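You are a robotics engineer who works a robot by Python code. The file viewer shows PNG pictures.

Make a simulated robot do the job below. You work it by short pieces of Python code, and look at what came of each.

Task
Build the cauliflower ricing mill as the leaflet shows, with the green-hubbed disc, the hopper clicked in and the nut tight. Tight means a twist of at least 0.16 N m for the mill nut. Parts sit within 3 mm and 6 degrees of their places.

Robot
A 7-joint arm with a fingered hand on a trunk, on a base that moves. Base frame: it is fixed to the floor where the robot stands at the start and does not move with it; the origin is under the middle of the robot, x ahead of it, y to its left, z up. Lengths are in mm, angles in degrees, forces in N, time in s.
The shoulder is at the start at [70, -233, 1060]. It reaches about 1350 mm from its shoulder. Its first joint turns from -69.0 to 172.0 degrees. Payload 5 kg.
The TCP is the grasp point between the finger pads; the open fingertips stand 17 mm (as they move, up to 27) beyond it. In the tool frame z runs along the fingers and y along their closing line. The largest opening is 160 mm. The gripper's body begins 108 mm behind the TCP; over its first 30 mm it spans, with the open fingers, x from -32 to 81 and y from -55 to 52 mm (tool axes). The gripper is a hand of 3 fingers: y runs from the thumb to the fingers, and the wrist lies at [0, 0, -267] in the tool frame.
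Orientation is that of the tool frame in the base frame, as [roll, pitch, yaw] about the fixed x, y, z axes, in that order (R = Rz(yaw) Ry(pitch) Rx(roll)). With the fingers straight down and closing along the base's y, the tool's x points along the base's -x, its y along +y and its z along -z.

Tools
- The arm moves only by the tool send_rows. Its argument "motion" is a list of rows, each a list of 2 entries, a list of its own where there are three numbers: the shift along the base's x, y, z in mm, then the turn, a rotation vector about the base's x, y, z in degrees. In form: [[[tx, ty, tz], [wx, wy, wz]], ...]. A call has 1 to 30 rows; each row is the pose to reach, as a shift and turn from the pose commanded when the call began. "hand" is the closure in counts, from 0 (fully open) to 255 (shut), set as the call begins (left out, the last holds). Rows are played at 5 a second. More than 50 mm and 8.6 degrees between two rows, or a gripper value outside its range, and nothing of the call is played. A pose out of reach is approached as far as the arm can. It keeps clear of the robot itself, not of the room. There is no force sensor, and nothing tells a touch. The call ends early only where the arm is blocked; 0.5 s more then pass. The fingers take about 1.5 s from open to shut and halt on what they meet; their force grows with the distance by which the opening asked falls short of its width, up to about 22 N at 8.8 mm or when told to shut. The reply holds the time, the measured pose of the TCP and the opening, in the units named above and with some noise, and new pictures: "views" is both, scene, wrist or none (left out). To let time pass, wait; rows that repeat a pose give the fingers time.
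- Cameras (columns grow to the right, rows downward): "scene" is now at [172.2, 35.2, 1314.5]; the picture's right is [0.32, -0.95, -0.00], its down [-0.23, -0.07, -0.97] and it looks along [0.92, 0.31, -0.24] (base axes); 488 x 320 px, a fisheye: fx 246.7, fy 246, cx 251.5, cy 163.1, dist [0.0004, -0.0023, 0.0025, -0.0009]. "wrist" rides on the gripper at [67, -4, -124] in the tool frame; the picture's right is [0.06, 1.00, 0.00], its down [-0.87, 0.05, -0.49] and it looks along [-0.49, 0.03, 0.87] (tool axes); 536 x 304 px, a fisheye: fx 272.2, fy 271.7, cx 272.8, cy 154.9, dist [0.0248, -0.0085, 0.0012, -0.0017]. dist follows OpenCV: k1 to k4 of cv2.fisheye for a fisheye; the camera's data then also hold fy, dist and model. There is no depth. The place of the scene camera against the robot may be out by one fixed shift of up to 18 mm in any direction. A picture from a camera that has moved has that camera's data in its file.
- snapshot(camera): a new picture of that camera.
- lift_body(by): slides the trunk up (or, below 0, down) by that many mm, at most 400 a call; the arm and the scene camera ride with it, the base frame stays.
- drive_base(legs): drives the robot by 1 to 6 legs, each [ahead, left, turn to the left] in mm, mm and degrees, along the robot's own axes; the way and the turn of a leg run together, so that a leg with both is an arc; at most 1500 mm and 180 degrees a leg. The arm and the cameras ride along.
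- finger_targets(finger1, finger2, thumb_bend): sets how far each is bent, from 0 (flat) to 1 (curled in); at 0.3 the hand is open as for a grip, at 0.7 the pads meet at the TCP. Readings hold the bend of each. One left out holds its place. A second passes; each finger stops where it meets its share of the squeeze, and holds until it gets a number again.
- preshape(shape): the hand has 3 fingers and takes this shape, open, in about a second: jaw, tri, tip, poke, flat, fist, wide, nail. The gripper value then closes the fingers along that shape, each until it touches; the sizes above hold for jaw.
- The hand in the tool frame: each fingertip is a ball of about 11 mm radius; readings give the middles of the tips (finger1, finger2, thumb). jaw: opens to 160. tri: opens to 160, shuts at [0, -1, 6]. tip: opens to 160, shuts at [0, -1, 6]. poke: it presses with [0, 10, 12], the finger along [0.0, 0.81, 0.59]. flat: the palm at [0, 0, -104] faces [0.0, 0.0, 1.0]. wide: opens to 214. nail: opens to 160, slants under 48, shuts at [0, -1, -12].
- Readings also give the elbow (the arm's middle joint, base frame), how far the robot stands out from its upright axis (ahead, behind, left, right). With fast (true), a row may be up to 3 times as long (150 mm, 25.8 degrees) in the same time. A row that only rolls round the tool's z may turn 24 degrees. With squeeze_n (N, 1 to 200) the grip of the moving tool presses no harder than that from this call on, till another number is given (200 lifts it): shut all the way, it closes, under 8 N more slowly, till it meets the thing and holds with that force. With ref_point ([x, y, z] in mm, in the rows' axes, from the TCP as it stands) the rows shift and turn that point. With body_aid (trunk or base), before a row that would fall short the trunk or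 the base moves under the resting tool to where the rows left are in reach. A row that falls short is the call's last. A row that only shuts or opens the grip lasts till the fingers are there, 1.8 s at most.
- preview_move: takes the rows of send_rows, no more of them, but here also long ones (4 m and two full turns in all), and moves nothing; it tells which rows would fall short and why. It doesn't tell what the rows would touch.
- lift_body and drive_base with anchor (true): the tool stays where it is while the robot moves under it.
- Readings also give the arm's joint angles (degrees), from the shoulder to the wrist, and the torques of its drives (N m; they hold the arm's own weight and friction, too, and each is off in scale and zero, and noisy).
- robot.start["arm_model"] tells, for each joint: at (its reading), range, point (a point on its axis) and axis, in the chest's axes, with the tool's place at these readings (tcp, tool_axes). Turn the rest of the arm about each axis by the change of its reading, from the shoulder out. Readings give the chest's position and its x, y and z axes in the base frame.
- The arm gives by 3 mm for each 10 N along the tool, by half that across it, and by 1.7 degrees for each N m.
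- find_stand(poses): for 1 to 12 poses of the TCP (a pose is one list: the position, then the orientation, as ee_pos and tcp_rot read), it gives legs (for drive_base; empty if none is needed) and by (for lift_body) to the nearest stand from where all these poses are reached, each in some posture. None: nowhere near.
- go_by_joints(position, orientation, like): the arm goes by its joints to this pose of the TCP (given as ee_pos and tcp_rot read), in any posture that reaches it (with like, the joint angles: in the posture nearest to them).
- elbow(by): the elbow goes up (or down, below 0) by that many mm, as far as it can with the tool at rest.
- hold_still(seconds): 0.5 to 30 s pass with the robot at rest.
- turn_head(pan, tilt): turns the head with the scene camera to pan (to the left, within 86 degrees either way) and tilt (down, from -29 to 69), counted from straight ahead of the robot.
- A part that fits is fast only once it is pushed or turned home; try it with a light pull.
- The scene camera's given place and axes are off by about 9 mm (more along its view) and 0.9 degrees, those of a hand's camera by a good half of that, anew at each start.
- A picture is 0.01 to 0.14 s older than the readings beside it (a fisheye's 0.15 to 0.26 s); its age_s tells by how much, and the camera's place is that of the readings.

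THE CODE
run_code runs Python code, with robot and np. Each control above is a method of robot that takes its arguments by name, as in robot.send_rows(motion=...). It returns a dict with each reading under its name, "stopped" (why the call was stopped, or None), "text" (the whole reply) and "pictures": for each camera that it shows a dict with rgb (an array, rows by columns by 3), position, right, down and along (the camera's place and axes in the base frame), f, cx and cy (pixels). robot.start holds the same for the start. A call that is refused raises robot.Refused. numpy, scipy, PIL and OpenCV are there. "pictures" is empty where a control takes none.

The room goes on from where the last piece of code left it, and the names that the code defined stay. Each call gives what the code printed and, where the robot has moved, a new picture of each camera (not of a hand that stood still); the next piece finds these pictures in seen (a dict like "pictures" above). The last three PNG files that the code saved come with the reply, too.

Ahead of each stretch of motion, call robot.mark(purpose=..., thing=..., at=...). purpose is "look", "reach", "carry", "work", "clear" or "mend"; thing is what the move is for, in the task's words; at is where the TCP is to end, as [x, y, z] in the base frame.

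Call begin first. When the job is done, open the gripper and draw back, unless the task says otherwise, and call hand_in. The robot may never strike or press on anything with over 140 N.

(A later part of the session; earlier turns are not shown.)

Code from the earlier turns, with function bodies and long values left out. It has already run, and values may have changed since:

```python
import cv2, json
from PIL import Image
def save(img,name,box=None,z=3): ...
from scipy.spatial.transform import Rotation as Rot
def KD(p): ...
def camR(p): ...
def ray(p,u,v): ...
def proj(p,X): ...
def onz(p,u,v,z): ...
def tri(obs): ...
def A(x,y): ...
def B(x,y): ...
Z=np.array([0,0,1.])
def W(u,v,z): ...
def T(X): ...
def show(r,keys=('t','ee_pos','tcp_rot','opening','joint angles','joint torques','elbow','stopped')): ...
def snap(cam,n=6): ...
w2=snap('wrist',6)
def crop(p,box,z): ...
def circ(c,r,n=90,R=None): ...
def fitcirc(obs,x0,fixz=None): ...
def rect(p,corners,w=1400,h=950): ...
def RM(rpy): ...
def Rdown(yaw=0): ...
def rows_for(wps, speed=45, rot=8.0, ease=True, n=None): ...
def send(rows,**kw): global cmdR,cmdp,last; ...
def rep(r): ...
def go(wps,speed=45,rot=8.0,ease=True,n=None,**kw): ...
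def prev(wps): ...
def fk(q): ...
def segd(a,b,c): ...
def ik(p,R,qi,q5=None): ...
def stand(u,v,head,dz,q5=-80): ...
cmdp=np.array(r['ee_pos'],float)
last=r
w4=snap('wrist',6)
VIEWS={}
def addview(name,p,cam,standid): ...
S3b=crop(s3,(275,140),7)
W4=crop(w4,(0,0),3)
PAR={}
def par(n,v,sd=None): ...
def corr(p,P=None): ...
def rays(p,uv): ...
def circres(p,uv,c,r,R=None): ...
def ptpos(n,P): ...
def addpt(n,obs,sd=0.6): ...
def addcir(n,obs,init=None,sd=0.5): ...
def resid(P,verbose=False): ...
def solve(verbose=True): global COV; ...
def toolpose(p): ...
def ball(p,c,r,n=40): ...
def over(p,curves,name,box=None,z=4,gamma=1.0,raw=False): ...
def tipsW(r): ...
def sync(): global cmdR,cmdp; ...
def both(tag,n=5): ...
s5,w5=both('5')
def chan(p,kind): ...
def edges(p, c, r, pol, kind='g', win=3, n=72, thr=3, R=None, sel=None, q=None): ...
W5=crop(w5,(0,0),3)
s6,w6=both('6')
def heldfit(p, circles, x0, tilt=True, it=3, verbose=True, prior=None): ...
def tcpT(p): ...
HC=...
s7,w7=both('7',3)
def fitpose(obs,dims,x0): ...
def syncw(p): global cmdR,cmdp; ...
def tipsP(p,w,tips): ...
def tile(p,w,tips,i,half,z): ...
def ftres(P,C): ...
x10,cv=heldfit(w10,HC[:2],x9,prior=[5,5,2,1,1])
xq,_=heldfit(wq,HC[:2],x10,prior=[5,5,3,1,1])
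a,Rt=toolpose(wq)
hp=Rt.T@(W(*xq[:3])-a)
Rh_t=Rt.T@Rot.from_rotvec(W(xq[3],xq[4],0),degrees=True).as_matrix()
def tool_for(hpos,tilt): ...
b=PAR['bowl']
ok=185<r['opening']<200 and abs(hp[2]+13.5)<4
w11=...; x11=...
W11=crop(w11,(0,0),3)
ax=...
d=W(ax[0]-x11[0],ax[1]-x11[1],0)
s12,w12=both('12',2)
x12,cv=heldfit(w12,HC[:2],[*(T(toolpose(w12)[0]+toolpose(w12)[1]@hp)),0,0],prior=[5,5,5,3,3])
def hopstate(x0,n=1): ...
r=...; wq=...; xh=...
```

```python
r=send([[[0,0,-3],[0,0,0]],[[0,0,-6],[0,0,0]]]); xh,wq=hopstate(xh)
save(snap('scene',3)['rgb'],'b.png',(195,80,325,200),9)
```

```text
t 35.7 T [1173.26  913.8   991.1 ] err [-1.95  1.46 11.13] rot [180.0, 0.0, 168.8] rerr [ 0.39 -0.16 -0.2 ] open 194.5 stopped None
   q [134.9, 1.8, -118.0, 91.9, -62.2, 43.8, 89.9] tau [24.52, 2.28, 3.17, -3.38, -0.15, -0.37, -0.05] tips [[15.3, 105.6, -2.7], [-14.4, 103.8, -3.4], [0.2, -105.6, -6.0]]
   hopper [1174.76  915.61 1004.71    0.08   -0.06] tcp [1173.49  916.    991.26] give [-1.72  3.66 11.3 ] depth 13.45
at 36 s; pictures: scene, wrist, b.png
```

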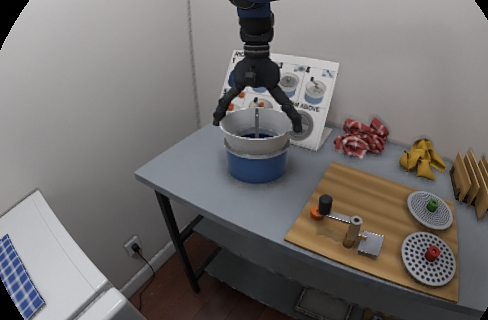

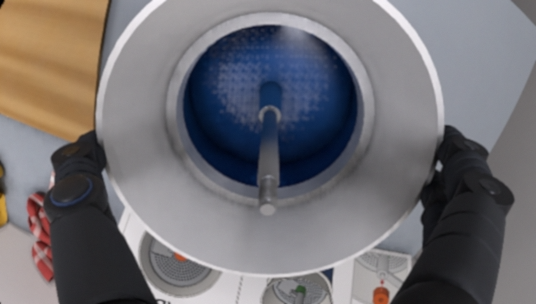

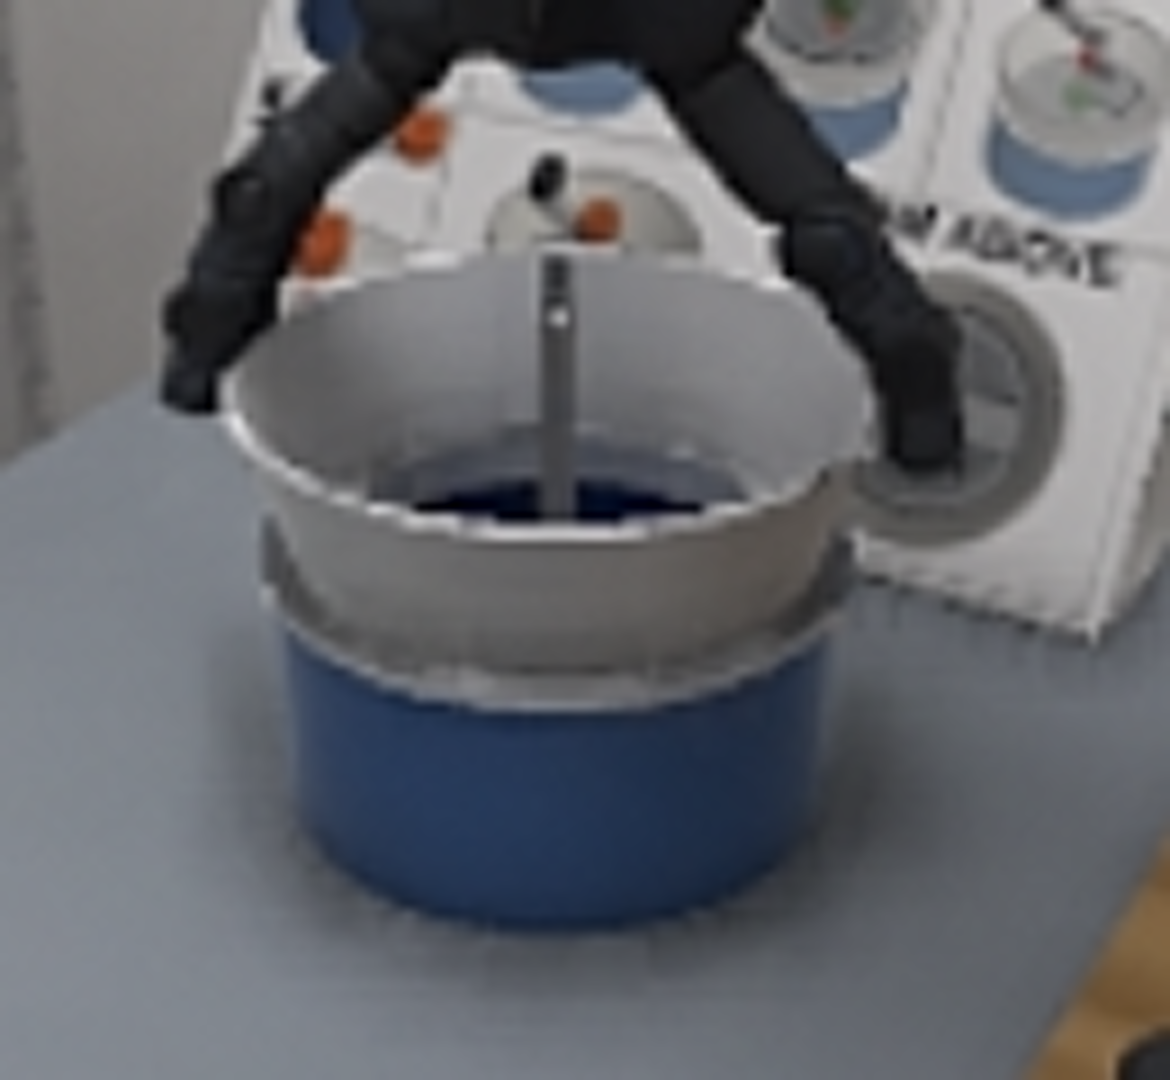

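```python
r=send([[[0,0,k],[0,0,0]] for k in (6,12,15,17)]); xh,wq=hopstate(xh,2)
over(wq,[ptpos(n,PAR)[None] for n in ('bowl:tip','bowl:sh','bowl:base')],'a.png',None,3)
save(snap('scene',3)['rgb'],'b.png',(195,80,325,200),9)
```

```text
t 36.6 T [1174.12  915.23  993.5 ] err [-1.09  2.89 -3.47] rot [-179.9, -0.2, 168.8] rerr [ 0.24  0.01 -0.2 ] open 193.0 stopped None
   q [135.5, 1.7, -118.3, 92.1, -61.8, 44.5, 90.1] tau [47.32, 12.7, 12.43, -16.05, -0.48, -0.43, -0.02] tips [[15.3, 105.6, -2.7], [-14.4, 103.8, -3.4], [-0.5, -104.6, -3.6]]
   hopper [1175.36  914.38 1005.9     0.04   -0.08] tcp [1174.36  914.24  993.46] give [-0.85  1.9  -3.51] depth 12.44
at 37 s; pictures: scene, wrist, a.png, b.png
```

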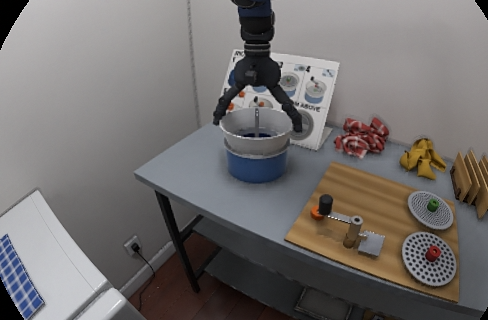

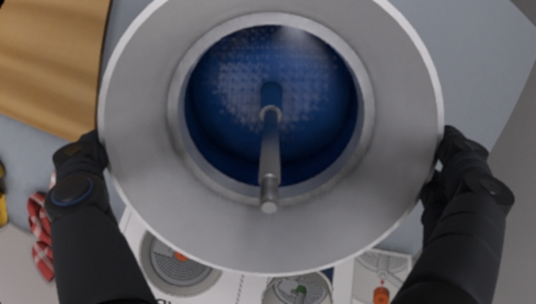

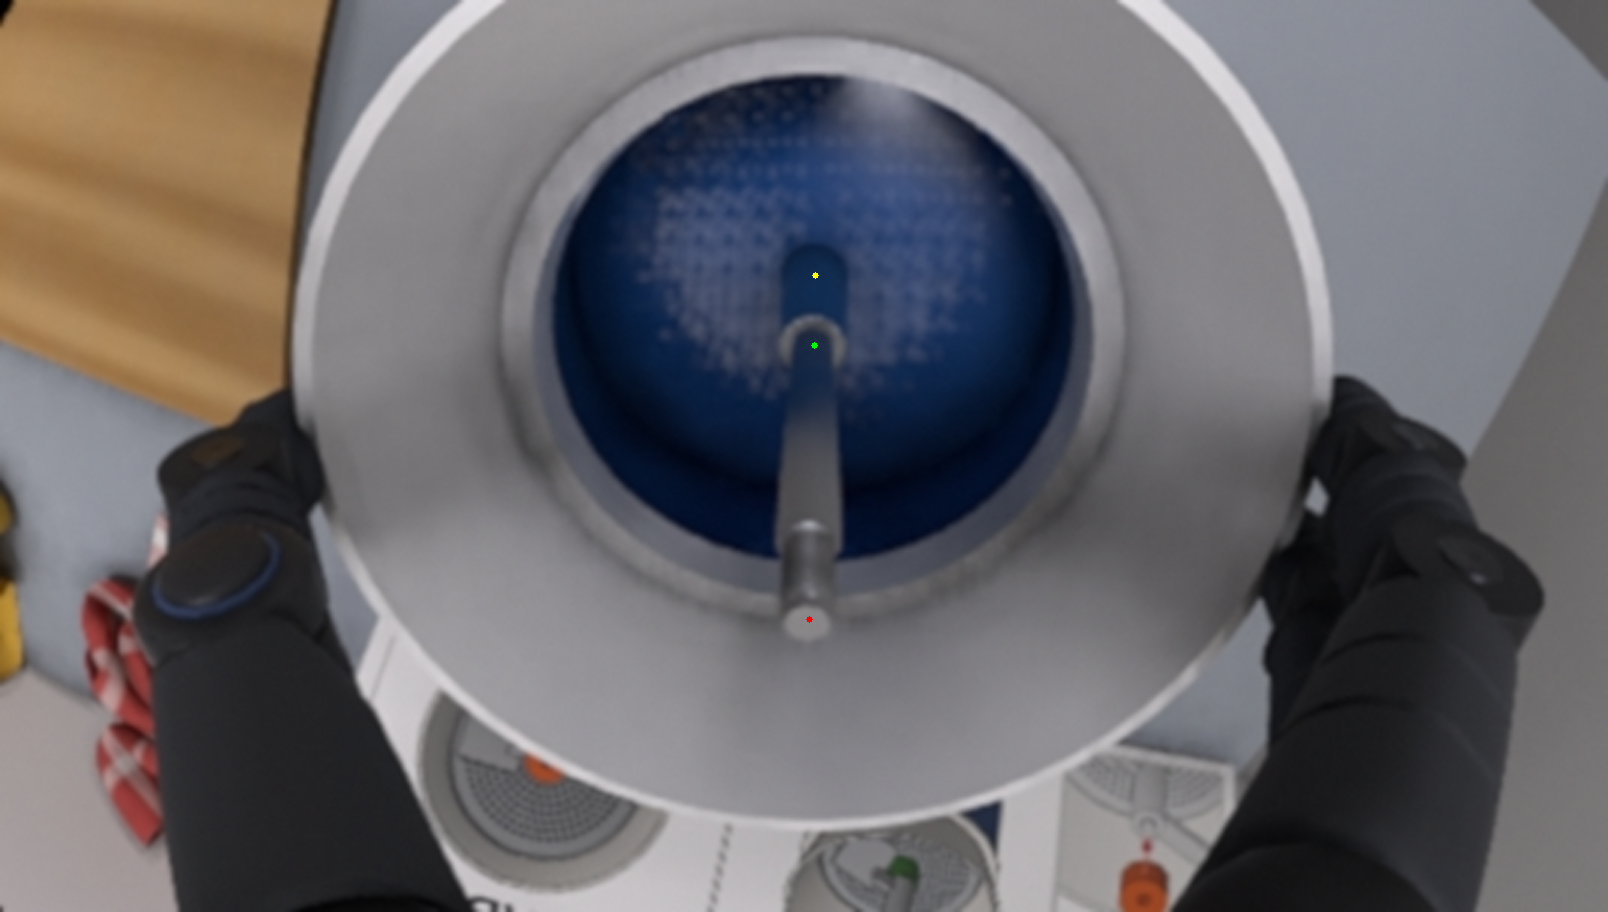

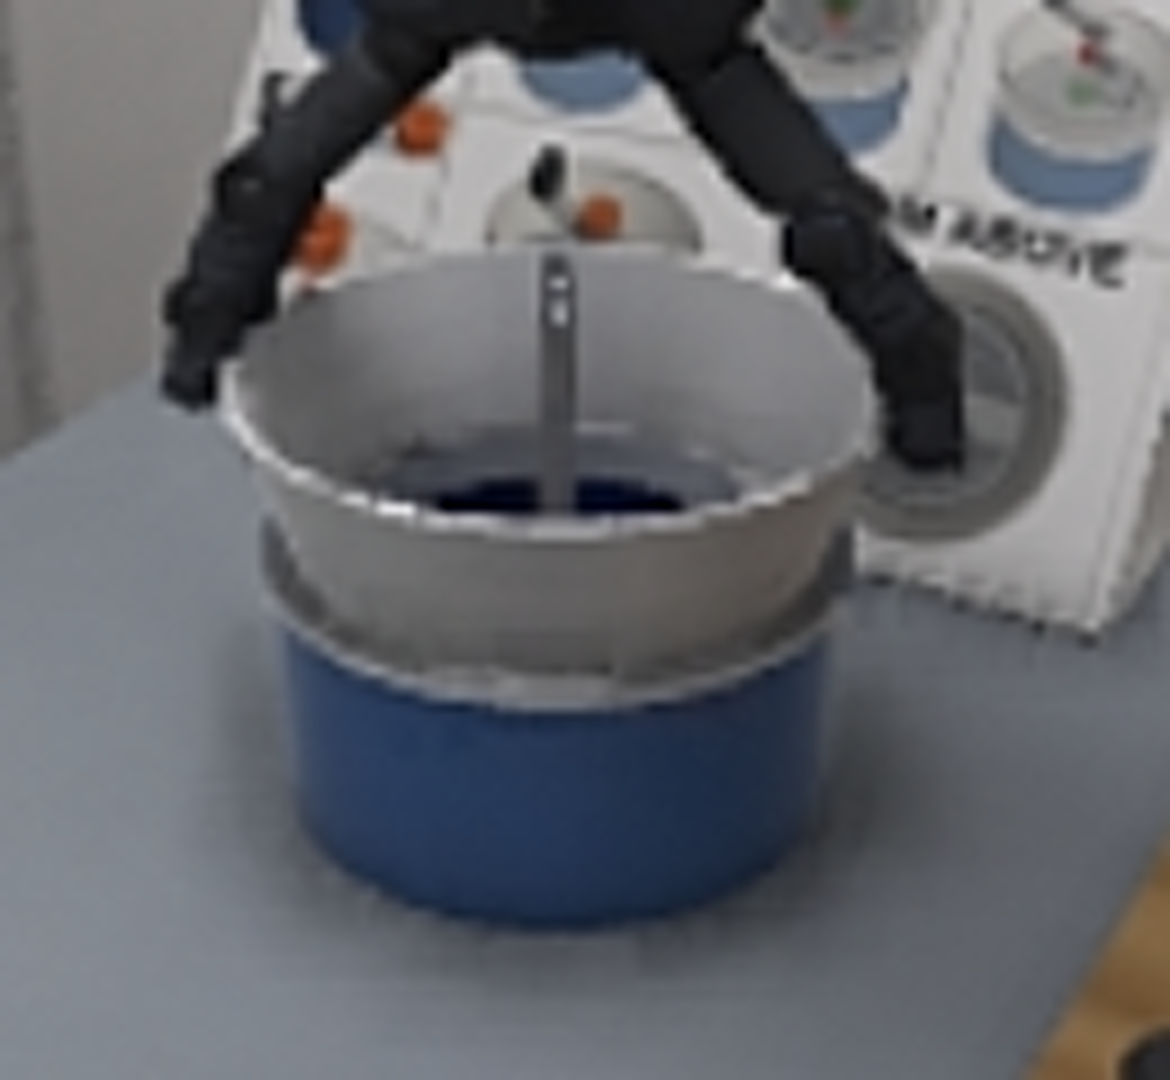

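```python
r=send([[[0,0,k],[0,0,0]] for k in (1.5,3)]); xh,wq=hopstate(xh,2)
over(wq,[ptpos(n,PAR)[None] for n in ('bowl:tip','bowl:sh','bowl:base')],'a.png',None,3)
sq=snap('scene',3)
Image.fromarray(np.hstack([cv2.resize(p['rgb'][95:195,212:302],None,fx=8,fy=8,interpolation=cv2.INTER_CUBIC) for p in (s12,sq)])).save('b.png')
```

```text
t 37.1 T [1174.07  915.09  993.9 ] err [-1.14  2.75 -6.07] rot [-179.9, -0.2, 168.8] rerr [ 0.24  0.01 -0.2 ] open 192.8 stopped None
   q [135.6, 1.7, -118.2, 92.2, -61.9, 44.5, 90.1] tau [50.27, 13.81, 14.21, -18.01, -0.61, -0.22, -0.14] tips [[15.3, 105.6, -2.7], [-14.4, 103.8, -3.4], [-0.5, -104.6, -3.6]]
   hopper [1175.47  914.27 1005.75    0.03   -0.07] tcp [1174.4   914.14  993.76] give [-0.81  1.8  -6.2 ] depth 11.98
at 37 s; pictures: scene, wrist, a.png, b.png
```

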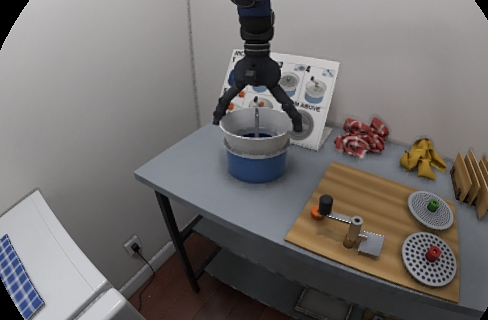

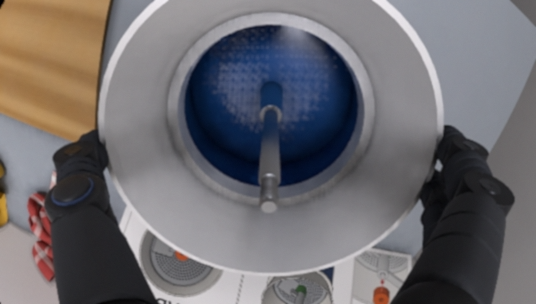

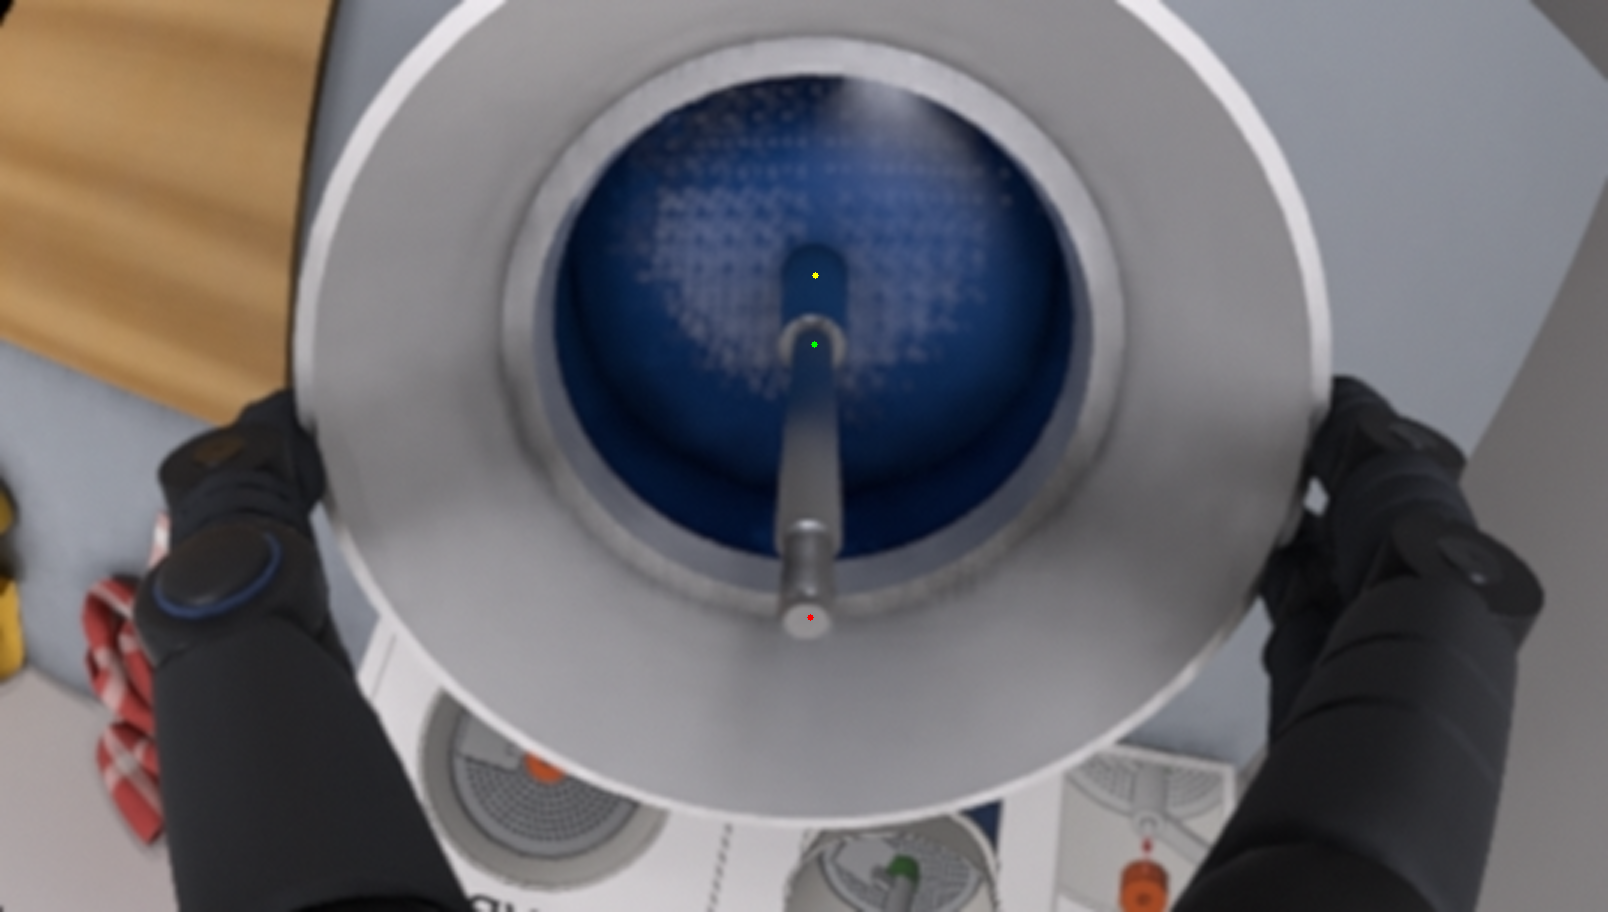

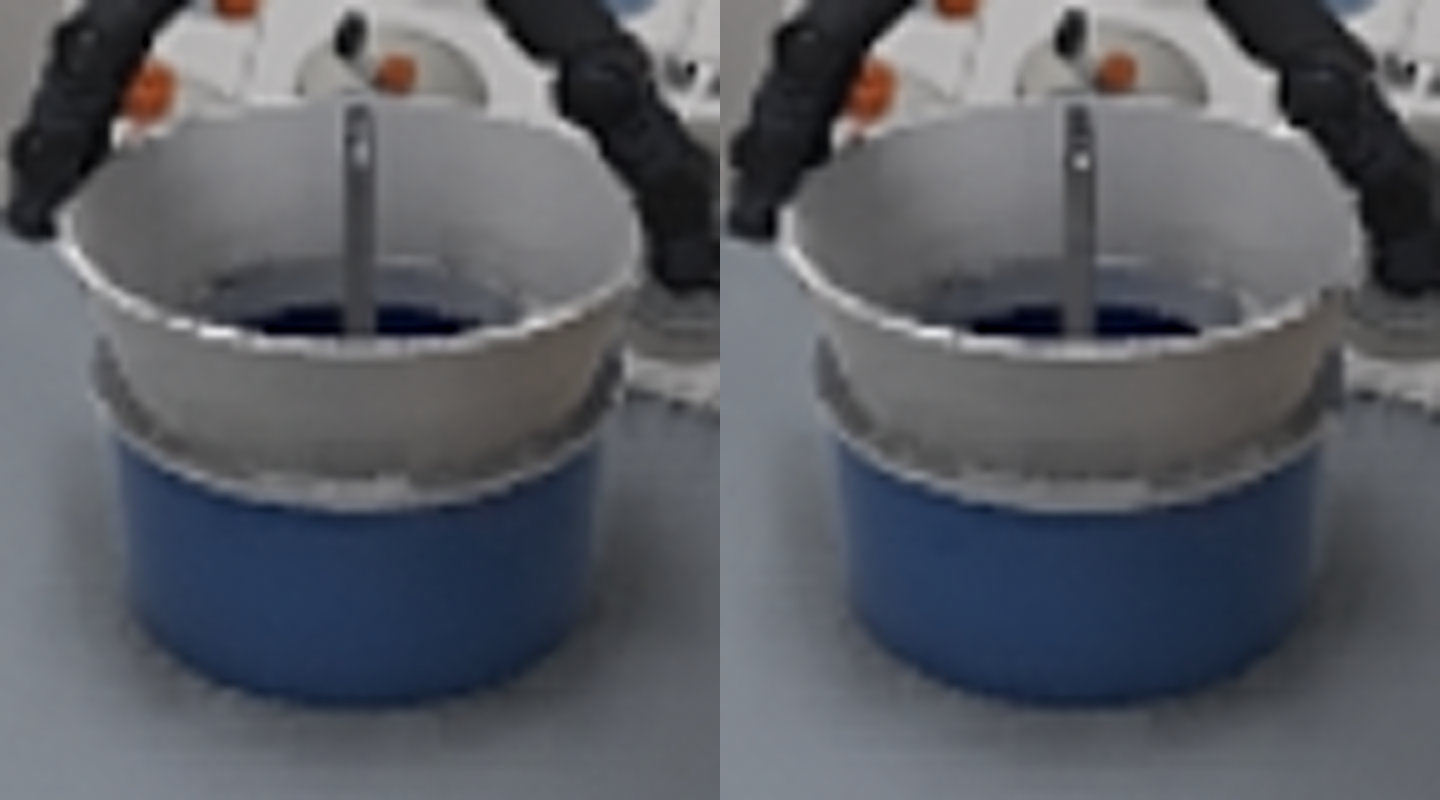

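```python
wH=wq
robot.mark(purpose='clear',thing='hopper',at=list(map(float,W(1176,905,1068))))
p0=cmdp.copy()
rows=[[[0,0,-3],[0,0,0]],[[0,0,-2],[0,0,0]]]+[[list(W(0,v,z)),[0,0,0]] for v,z in ((0,8),(0,28),(-1,52),(-6,70))]
r=send(rows,hand=0)
s13,w13=both('13',4)
robot.mark(purpose='reach',thing='green-hubbed disc',at=list(map(float,W(1211,416,896))))
dsc=PAR['disc']; print(dsc,PAR['disc:top'])
r=go([(W(1182,780,1078),Rdown(15)),(W(1198,520,1030),None),(W(dsc[0]-5,dsc[1],955),None)],speed=42,hand=165)
s14,w14=both('14',5)
print(tcpT(w14),T(cmdp))
over(w13,[ptpos(n,PAR)[None] for n in ('bowl:tip','bowl:sh','bowl:base')],'a.png',None,3)
over(w14,[ptpos('disc:top',PAR)[None]]+[ball(corr(w14),t,11) for t in tipsP(w14,w14,last['fingertips'])],'b.png',None,3)
```

```text
t 38.9 T [1174.91  909.72 1068.7 ] err [-0.3   3.38 -1.27] rot [-179.9, -0.2, 168.8] rerr [ 0.24  0.01 -0.2 ] open 213.5 stopped None
   q [140.5, 1.1, -118.9, 88.3, -64.7, 51.2, 85.6] tau [41.61, 11.17, 9.81, -14.74, -0.13, -0.2, -0.11] tips [[15.0, 117.9, -10.7], [-14.6, 117.6, -11.7], [0.2, -118.5, -14.8]]
cam in tool [  66.22   -5.7  -123.26] [ 0.04 -0.09 -0.3 ] scene [ 675.3   650.46 1270.  ] [ 0.81  0.06 -0.58]
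[1209.08  417.08] [900.07]
t 42.3 T [1202.58  418.2   952.5 ] err [-1.5   1.12 -2.5 ] rot [180.0, 0.0, 168.8] rerr [ 0.   0.  -0.2] open 74.4 stopped None
   q [149.1, 47.1, -136.0, 121.9, -72.8, 31.9, 63.9] tau [29.55, -22.06, 13.45, -10.5, 0.01, -0.36, -0.13] tips [[15.3, 47.9, 7.3], [-15.0, 47.9, 6.1], [-0.2, -49.6, 6.1]]
cam in tool [  66.46   -6.74 -125.2 ] [-0.01  0.07 -0.16] scene [ 674.9   646.26 1270.  ] [ 0.82  0.06 -0.58]
[1202.61  417.91  953.11] [1204.08  417.08  955.  ]
at 42 s; pictures: scene, wrist, a.png, b.png
```

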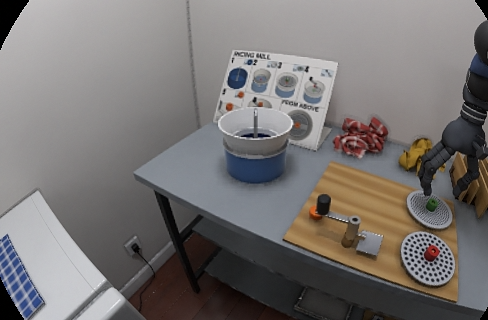

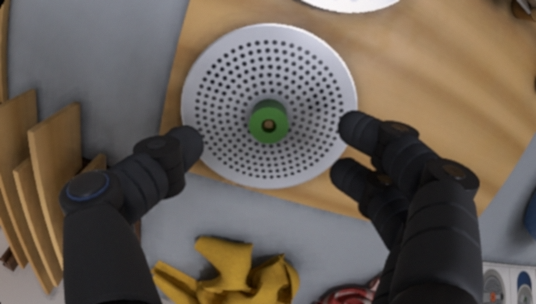

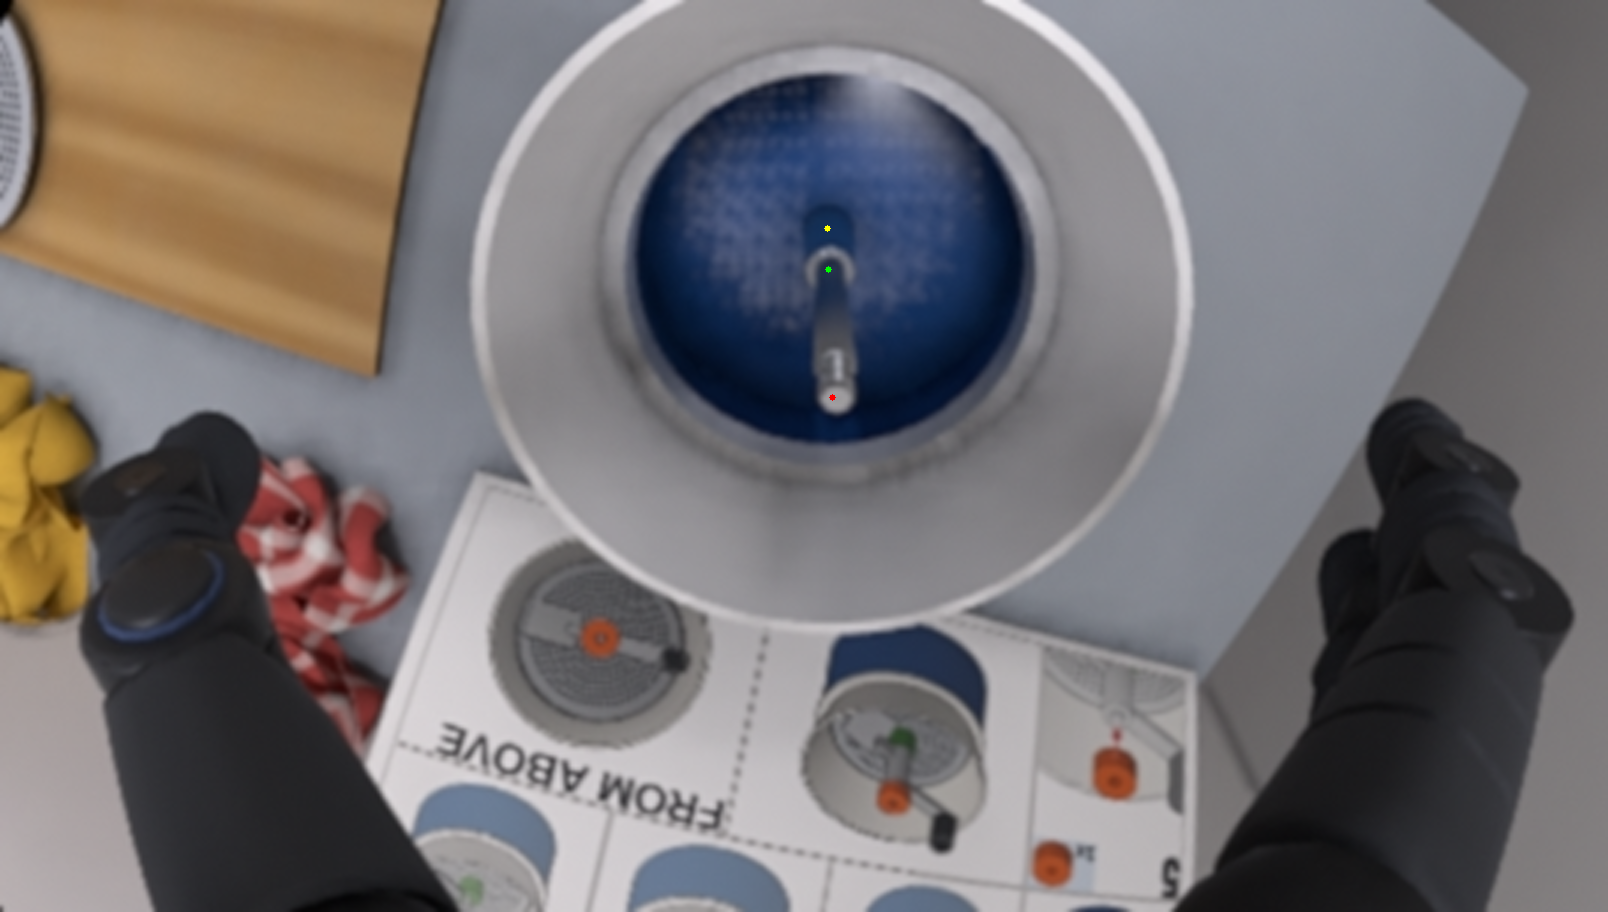

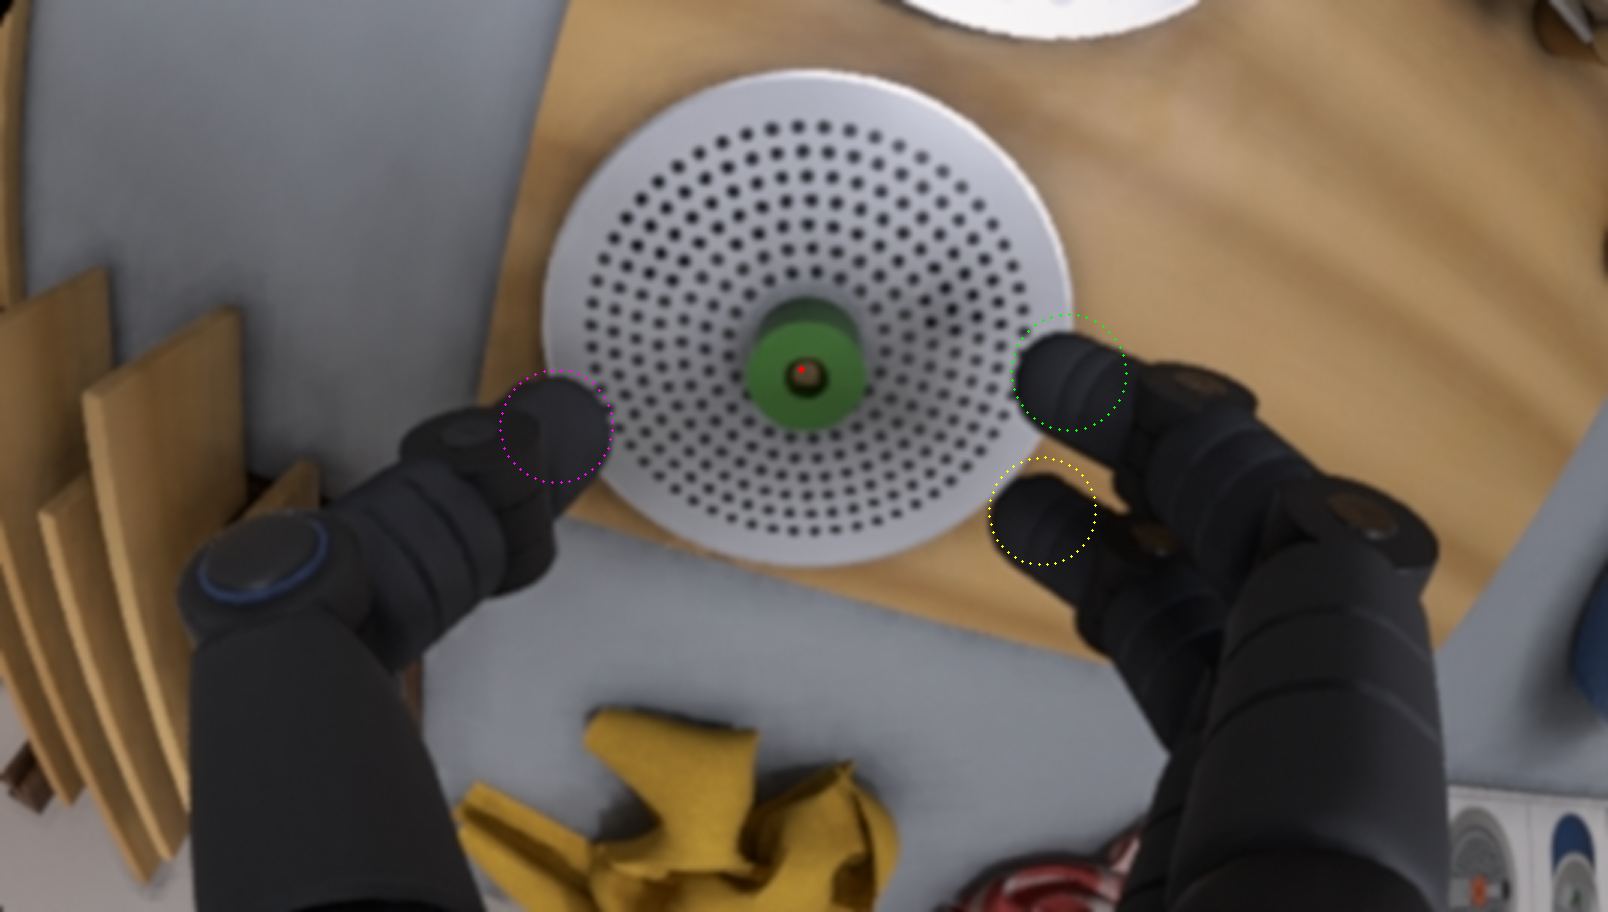

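```python
W14=crop(w14,(0,0),3); W13=crop(w13,(0,0),3); W12=crop(w12,(0,0),3)
for p in (w6,w7,w11,w12): addview(p['name'],p,'w',2)
addpt('disc:top',[W14(806,377)],0.4); addpt('disc:top',[crop(w6,(0,0),3)(45,271),crop(w7,(0,0),2.5)(96,196)],0.5)
addpt('bowl:tip',[W13(836,399),W12(802,615),W11(786,568)],0.4); addpt('bowl:sh',[W13(829,270),W12(811,344),W11(802,335)],0.5)
addpt('leafnut',[W13(600,638),W14(1480,888)],0.5); addpt('leafnut5',[W13(1054,864)],0.5); addpt('leafnut6',[W13(893,797)],0.5); addpt('leafnut7',[W13(1115,773),W11(1131,872)],0.5); addpt('boardBL',[W13(378,377)]); addpt('leafBR',[W13(478,473)],0.8); addpt('tableFL',[W13(1528,88)],0.8)
addcir('disc:pl',[W14(*q) for q in [(543,310),(610,152),(810,68),(1000,145),(1073,300),(960,520),(810,567),(660,520)]],[880,72])
addcir('disc:pl',[W4(*q) for q in [(215,200),(250,100),(345,53),(450,105),(492,220),(455,330),(362,375),(255,320)]])
addcir('disc:pl',[S3b(*q) for q in [(928,430),(960,372),(1030,354),(1130,380),(1210,445),(1246,530),(1220,605),(1140,625),(1030,590),(955,510)]])
addcir('disc:hub',[W14(*q) for q in [(747,377),(765,337),(806,321),(848,337),(866,377),(848,417),(806,433),(765,417)]],[900,14])
addcir('disc:hub',[W5(*q) for q in [(108,225),(137,178),(172,228),(143,275)]])
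solve(False)
d_=PAR['disc']
for p in (w2,w4,w5,w6,w7,w14):
    e=edges(p,W(*d_,PAR['disc:pl'][0]),PAR['disc:pl'][1],-1,'b',win=2.5,thr=8,sel=(lambda a,g:True))
    e=[x for x in e if chan(p,'br')[int(x[2]),int(x[1])]<-3]
    if len(e)>8: addcir('disc:pl',e,sd=0.4)
e=edges(w14,W(*d_,PAR['disc:hub'][0]),PAR['disc:hub'][1],-1,'green',win=2.5,thr=3,n=36); addcir('disc:hub',e,sd=0.3)
solve(False)
for n in ['disc','disc:top','disc:pl','disc:hub','bowl','bowl:tip','bowl:sh','bowl:rim','boardBL','boardFR','boardBR','boardFL','leafBR','nut','nut:top','crank','crank:top','knob','v_w14','v_w13','v_w12']: print(n,PAR[n],COV[n])
d_=PAR['disc']
over(w14,[circ(W(*d_,PAR['disc:pl'][0]),PAR['disc:pl'][1]),circ(W(*d_,PAR['disc:hub'][0]),PAR['disc:hub'][1],30),circ(W(*d_,PAR['disc:pl'][0]),PAR['disc:hub'][1],30),circ(W(*d_,PAR['disc:hub'][0]),5.3,16)],'a.png',(170,10,370,200),7)
over(w5,[circ(W(*d_,PAR['disc:pl'][0]),PAR['disc:pl'][1]),circ(W(*d_,PAR['disc:hub'][0]),PAR['disc:hub'][1],30),circ(W(*d_,PAR['disc:pl'][0]),PAR['disc:hub'][1],30),circ(W(*d_,PAR['disc:hub'][0]),5.3,16)],'b.png',(0,0,140,150),8)
```

```text
cost 167.8231222903903
mw [ 3.84 -0.15 -7.41  0.19 -0.24  0.51] sd [1.19 0.94 1.37 0.08 0.07 0.07]
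ms [12.26  1.58 -6.19  0.32 -0.4   0.14] sd [1.97 1.85 1.53 0.13 0.14 0.11]
st0 [0.12 0.88 0.04] sd [1.89 3.14 0.15]
st1 [-0.92  2.07 -0.04] sd [0.96 1.38 0.11]
cost 189.78287411387856
mw [ 3.83  0.07 -7.34  0.29 -0.23  0.56] sd [1.19 0.93 1.36 0.07 0.07 0.07]
ms [12.58  0.95 -6.21  0.26 -0.42  0.12] sd [1.93 1.83 1.53 0.13 0.14 0.1 ]
st0 [1.27 1.08 0.04] sd [1.9  3.15 0.15]
st1 [-0.74  3.   -0.15] sd [0.94 1.18 0.09]
disc [1209.28  418.15] [1.   1.17]
disc:top [901.78] [1.47]
disc:pl [881.04  71.54] [1.45 0.15]
disc:hub [901.81  14.36] [1.46 0.08]
bowl [1174.77  914.03] [0.98 1.16]
bowl:tip [1040.34] [1.43]
bowl:sh [937.51] [1.64]
bowl:rim [947.73  82.19] [1.45 0.25]
boardBL [1301.03  726.88  869.12] [1.18 1.32 1.82]
boardFR [958.04 339.14 871.68] [1.96 1.82 2.59]
boardBR [1287.67  327.87  868.59] [1.39 1.52 2.09]
boardFL [970.74 735.39 871.81] [4.1  2.51 5.63]
leafBR [1337.95  785.68  867.84] [1.36 1.4  1.85]
nut [1061.45  696.77] [1.18 1.49]
nut:top [889.06] [2.55]
crank [1016.05  613.81] [5.17 1.34]
crank:top [945.4] [5.47]
knob [1024.22  683.16  964.5 ] [4.09 1.78 3.91]
v_w14 [-0.16 -0.15 -0.82  0.01  0.   -0.03] [0.34 0.35 0.48 0.06 0.06 0.06]
v_w13 [-0.55 -0.63  0.4  -0.03 -0.05 -0.04] [0.4  0.38 0.46 0.06 0.06 0.06]
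v_w12 [ 0.27 -0.04  0.16 -0.01 -0.02  0.  ] [0.34 0.29 0.37 0.06 0.06 0.06]
at 42 s; pictures: a.png, b.png
```

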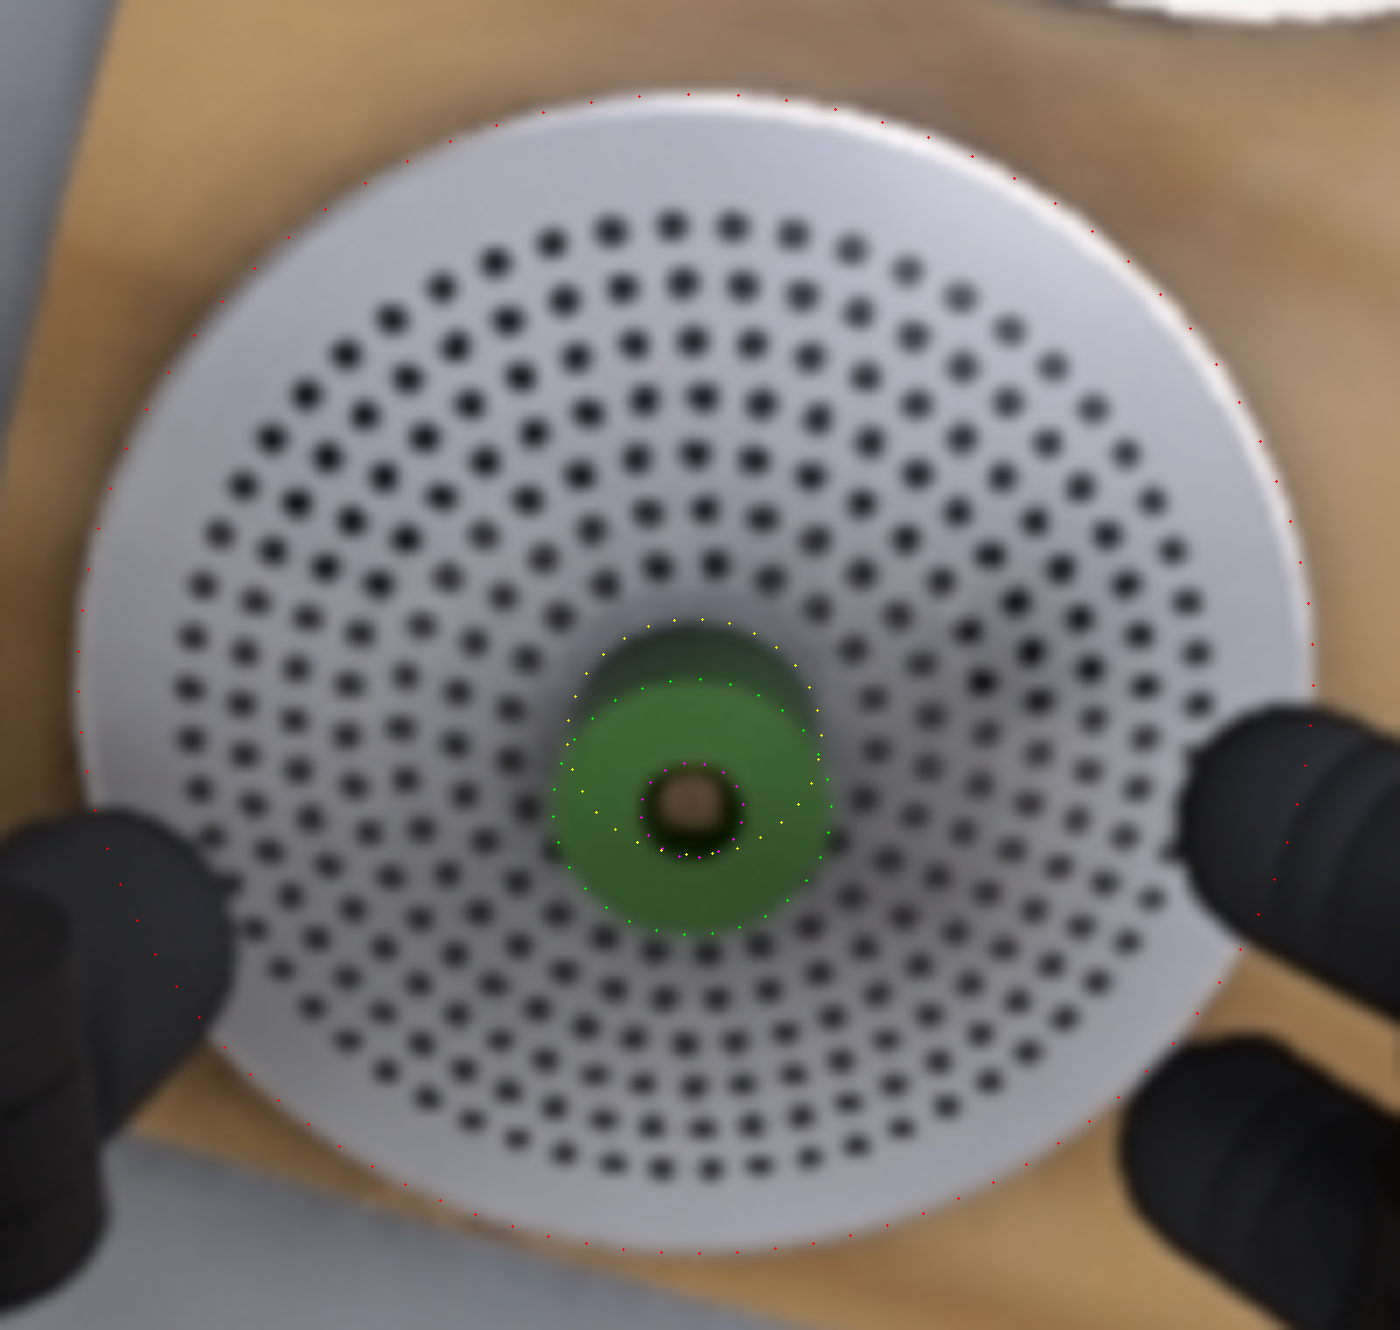

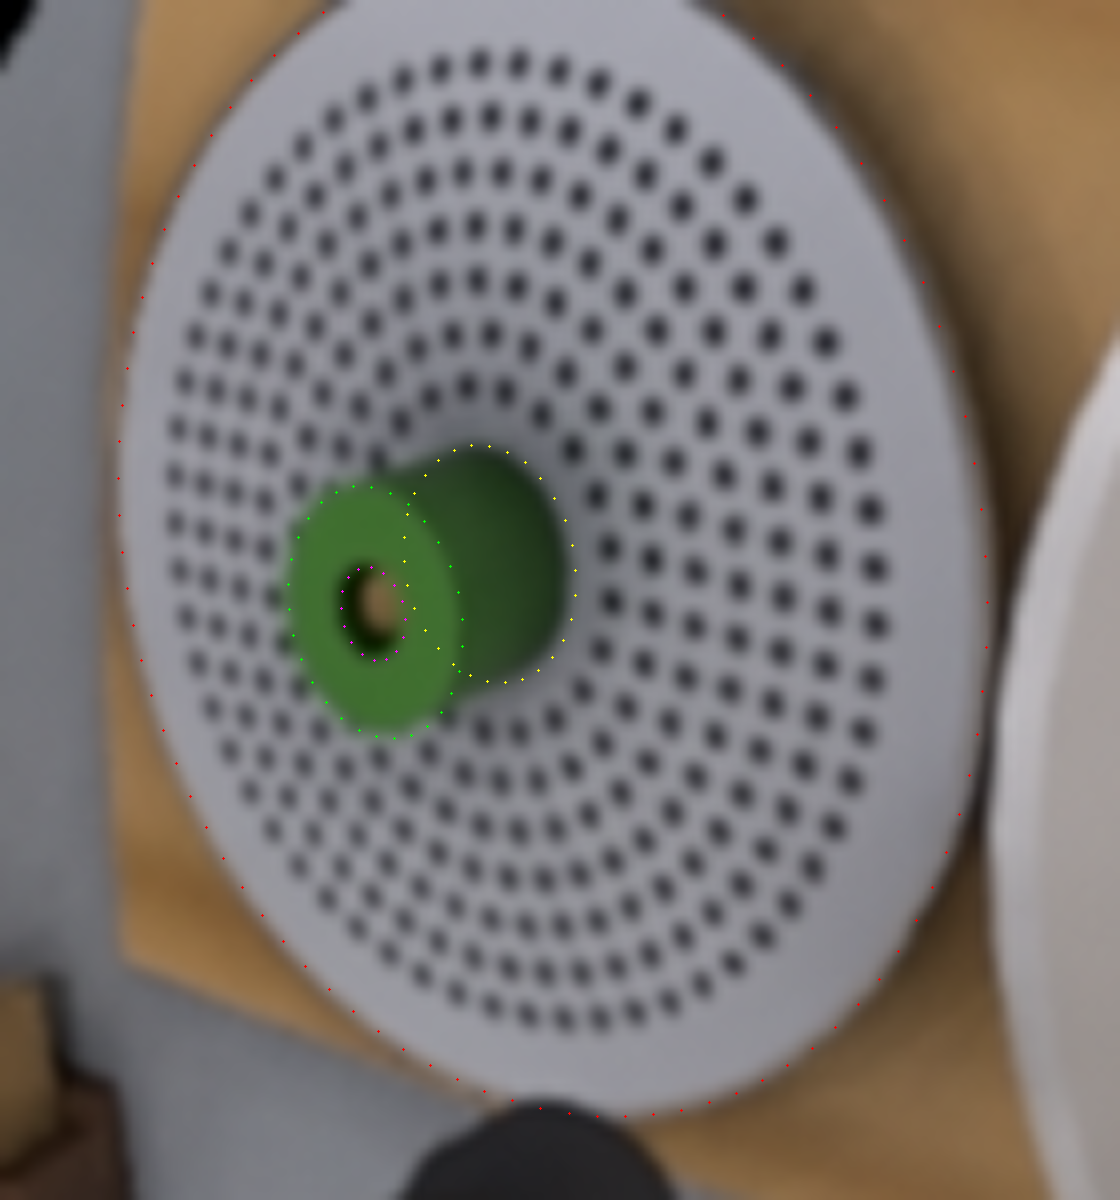

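```python
def tcpC(p):
    a,Rt=toolpose(p); k='v_'+p.get('name','')
    return a+(PAR[k][:3] if k in PAR else 0)
Y=Rdown(15).apply([0,1,0])
tgt=W(*PAR['disc'],901)-2*Y
d=tgt-tcpC(w14); print(T(d))
r=go([(cmdp+d*[1,1,0.5],None),(cmdp+d,None)],speed=16,hand=190)
s15,w15=both('15',3); del VIEWS['w15']
DC=[(0,71.5,-1,'b',5,None),(20.8,14.2,-1,'green',3,None)]
x15,cv=heldfit(w15,DC,[*PAR['disc'],881,0,0],prior=[5,5,3,1,1]); a,Rt=toolpose(w15); print('hub top in tool',Rt.T@(W(*x15[:3])+Z*20.8-a),tcpT(w15),T(cmdp))
over(w15,cv+[ball(corr(w15),t,11) for t in tipsP(w15,w15,last['fingertips'])],'a.png',None,3); save(s15['rgb'],'b.png',(388,130,488,240),9)
```

```text
[  7.27  -1.5  -51.29]
t 43.7 T [1210.26  416.83  901.7 ] err [-1.09  1.24 -2.01] rot [180.0, 0.0, 168.7] rerr [ 0.   0.  -0.3] open 54.3 stopped None
   q [144.0, 48.3, -135.8, 122.8, -71.0, 26.7, 65.0] tau [32.07, -21.72, 13.96, -9.58, 0.04, -0.27, -0.14] tips [[14.2, 37.9, 5.9], [-14.8, 37.1, 5.8], [0.0, -39.6, 5.4]]
cam in tool [  65.82   -5.4  -125.4 ] [ 0.01  0.07 -0.22] scene [ 675.03  645.99 1270.9 ] [ 0.82  0.06 -0.58]
fit [1209.52  418.69  883.1    -0.03    0.26] n [52, 72] med 0.29
hub top in tool [ 0.79  0.94 -1.41] [1210.53  417.98  902.49] [1211.35  415.58  903.71]
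at 44 s; pictures: scene, wrist, a.png, b.png
```

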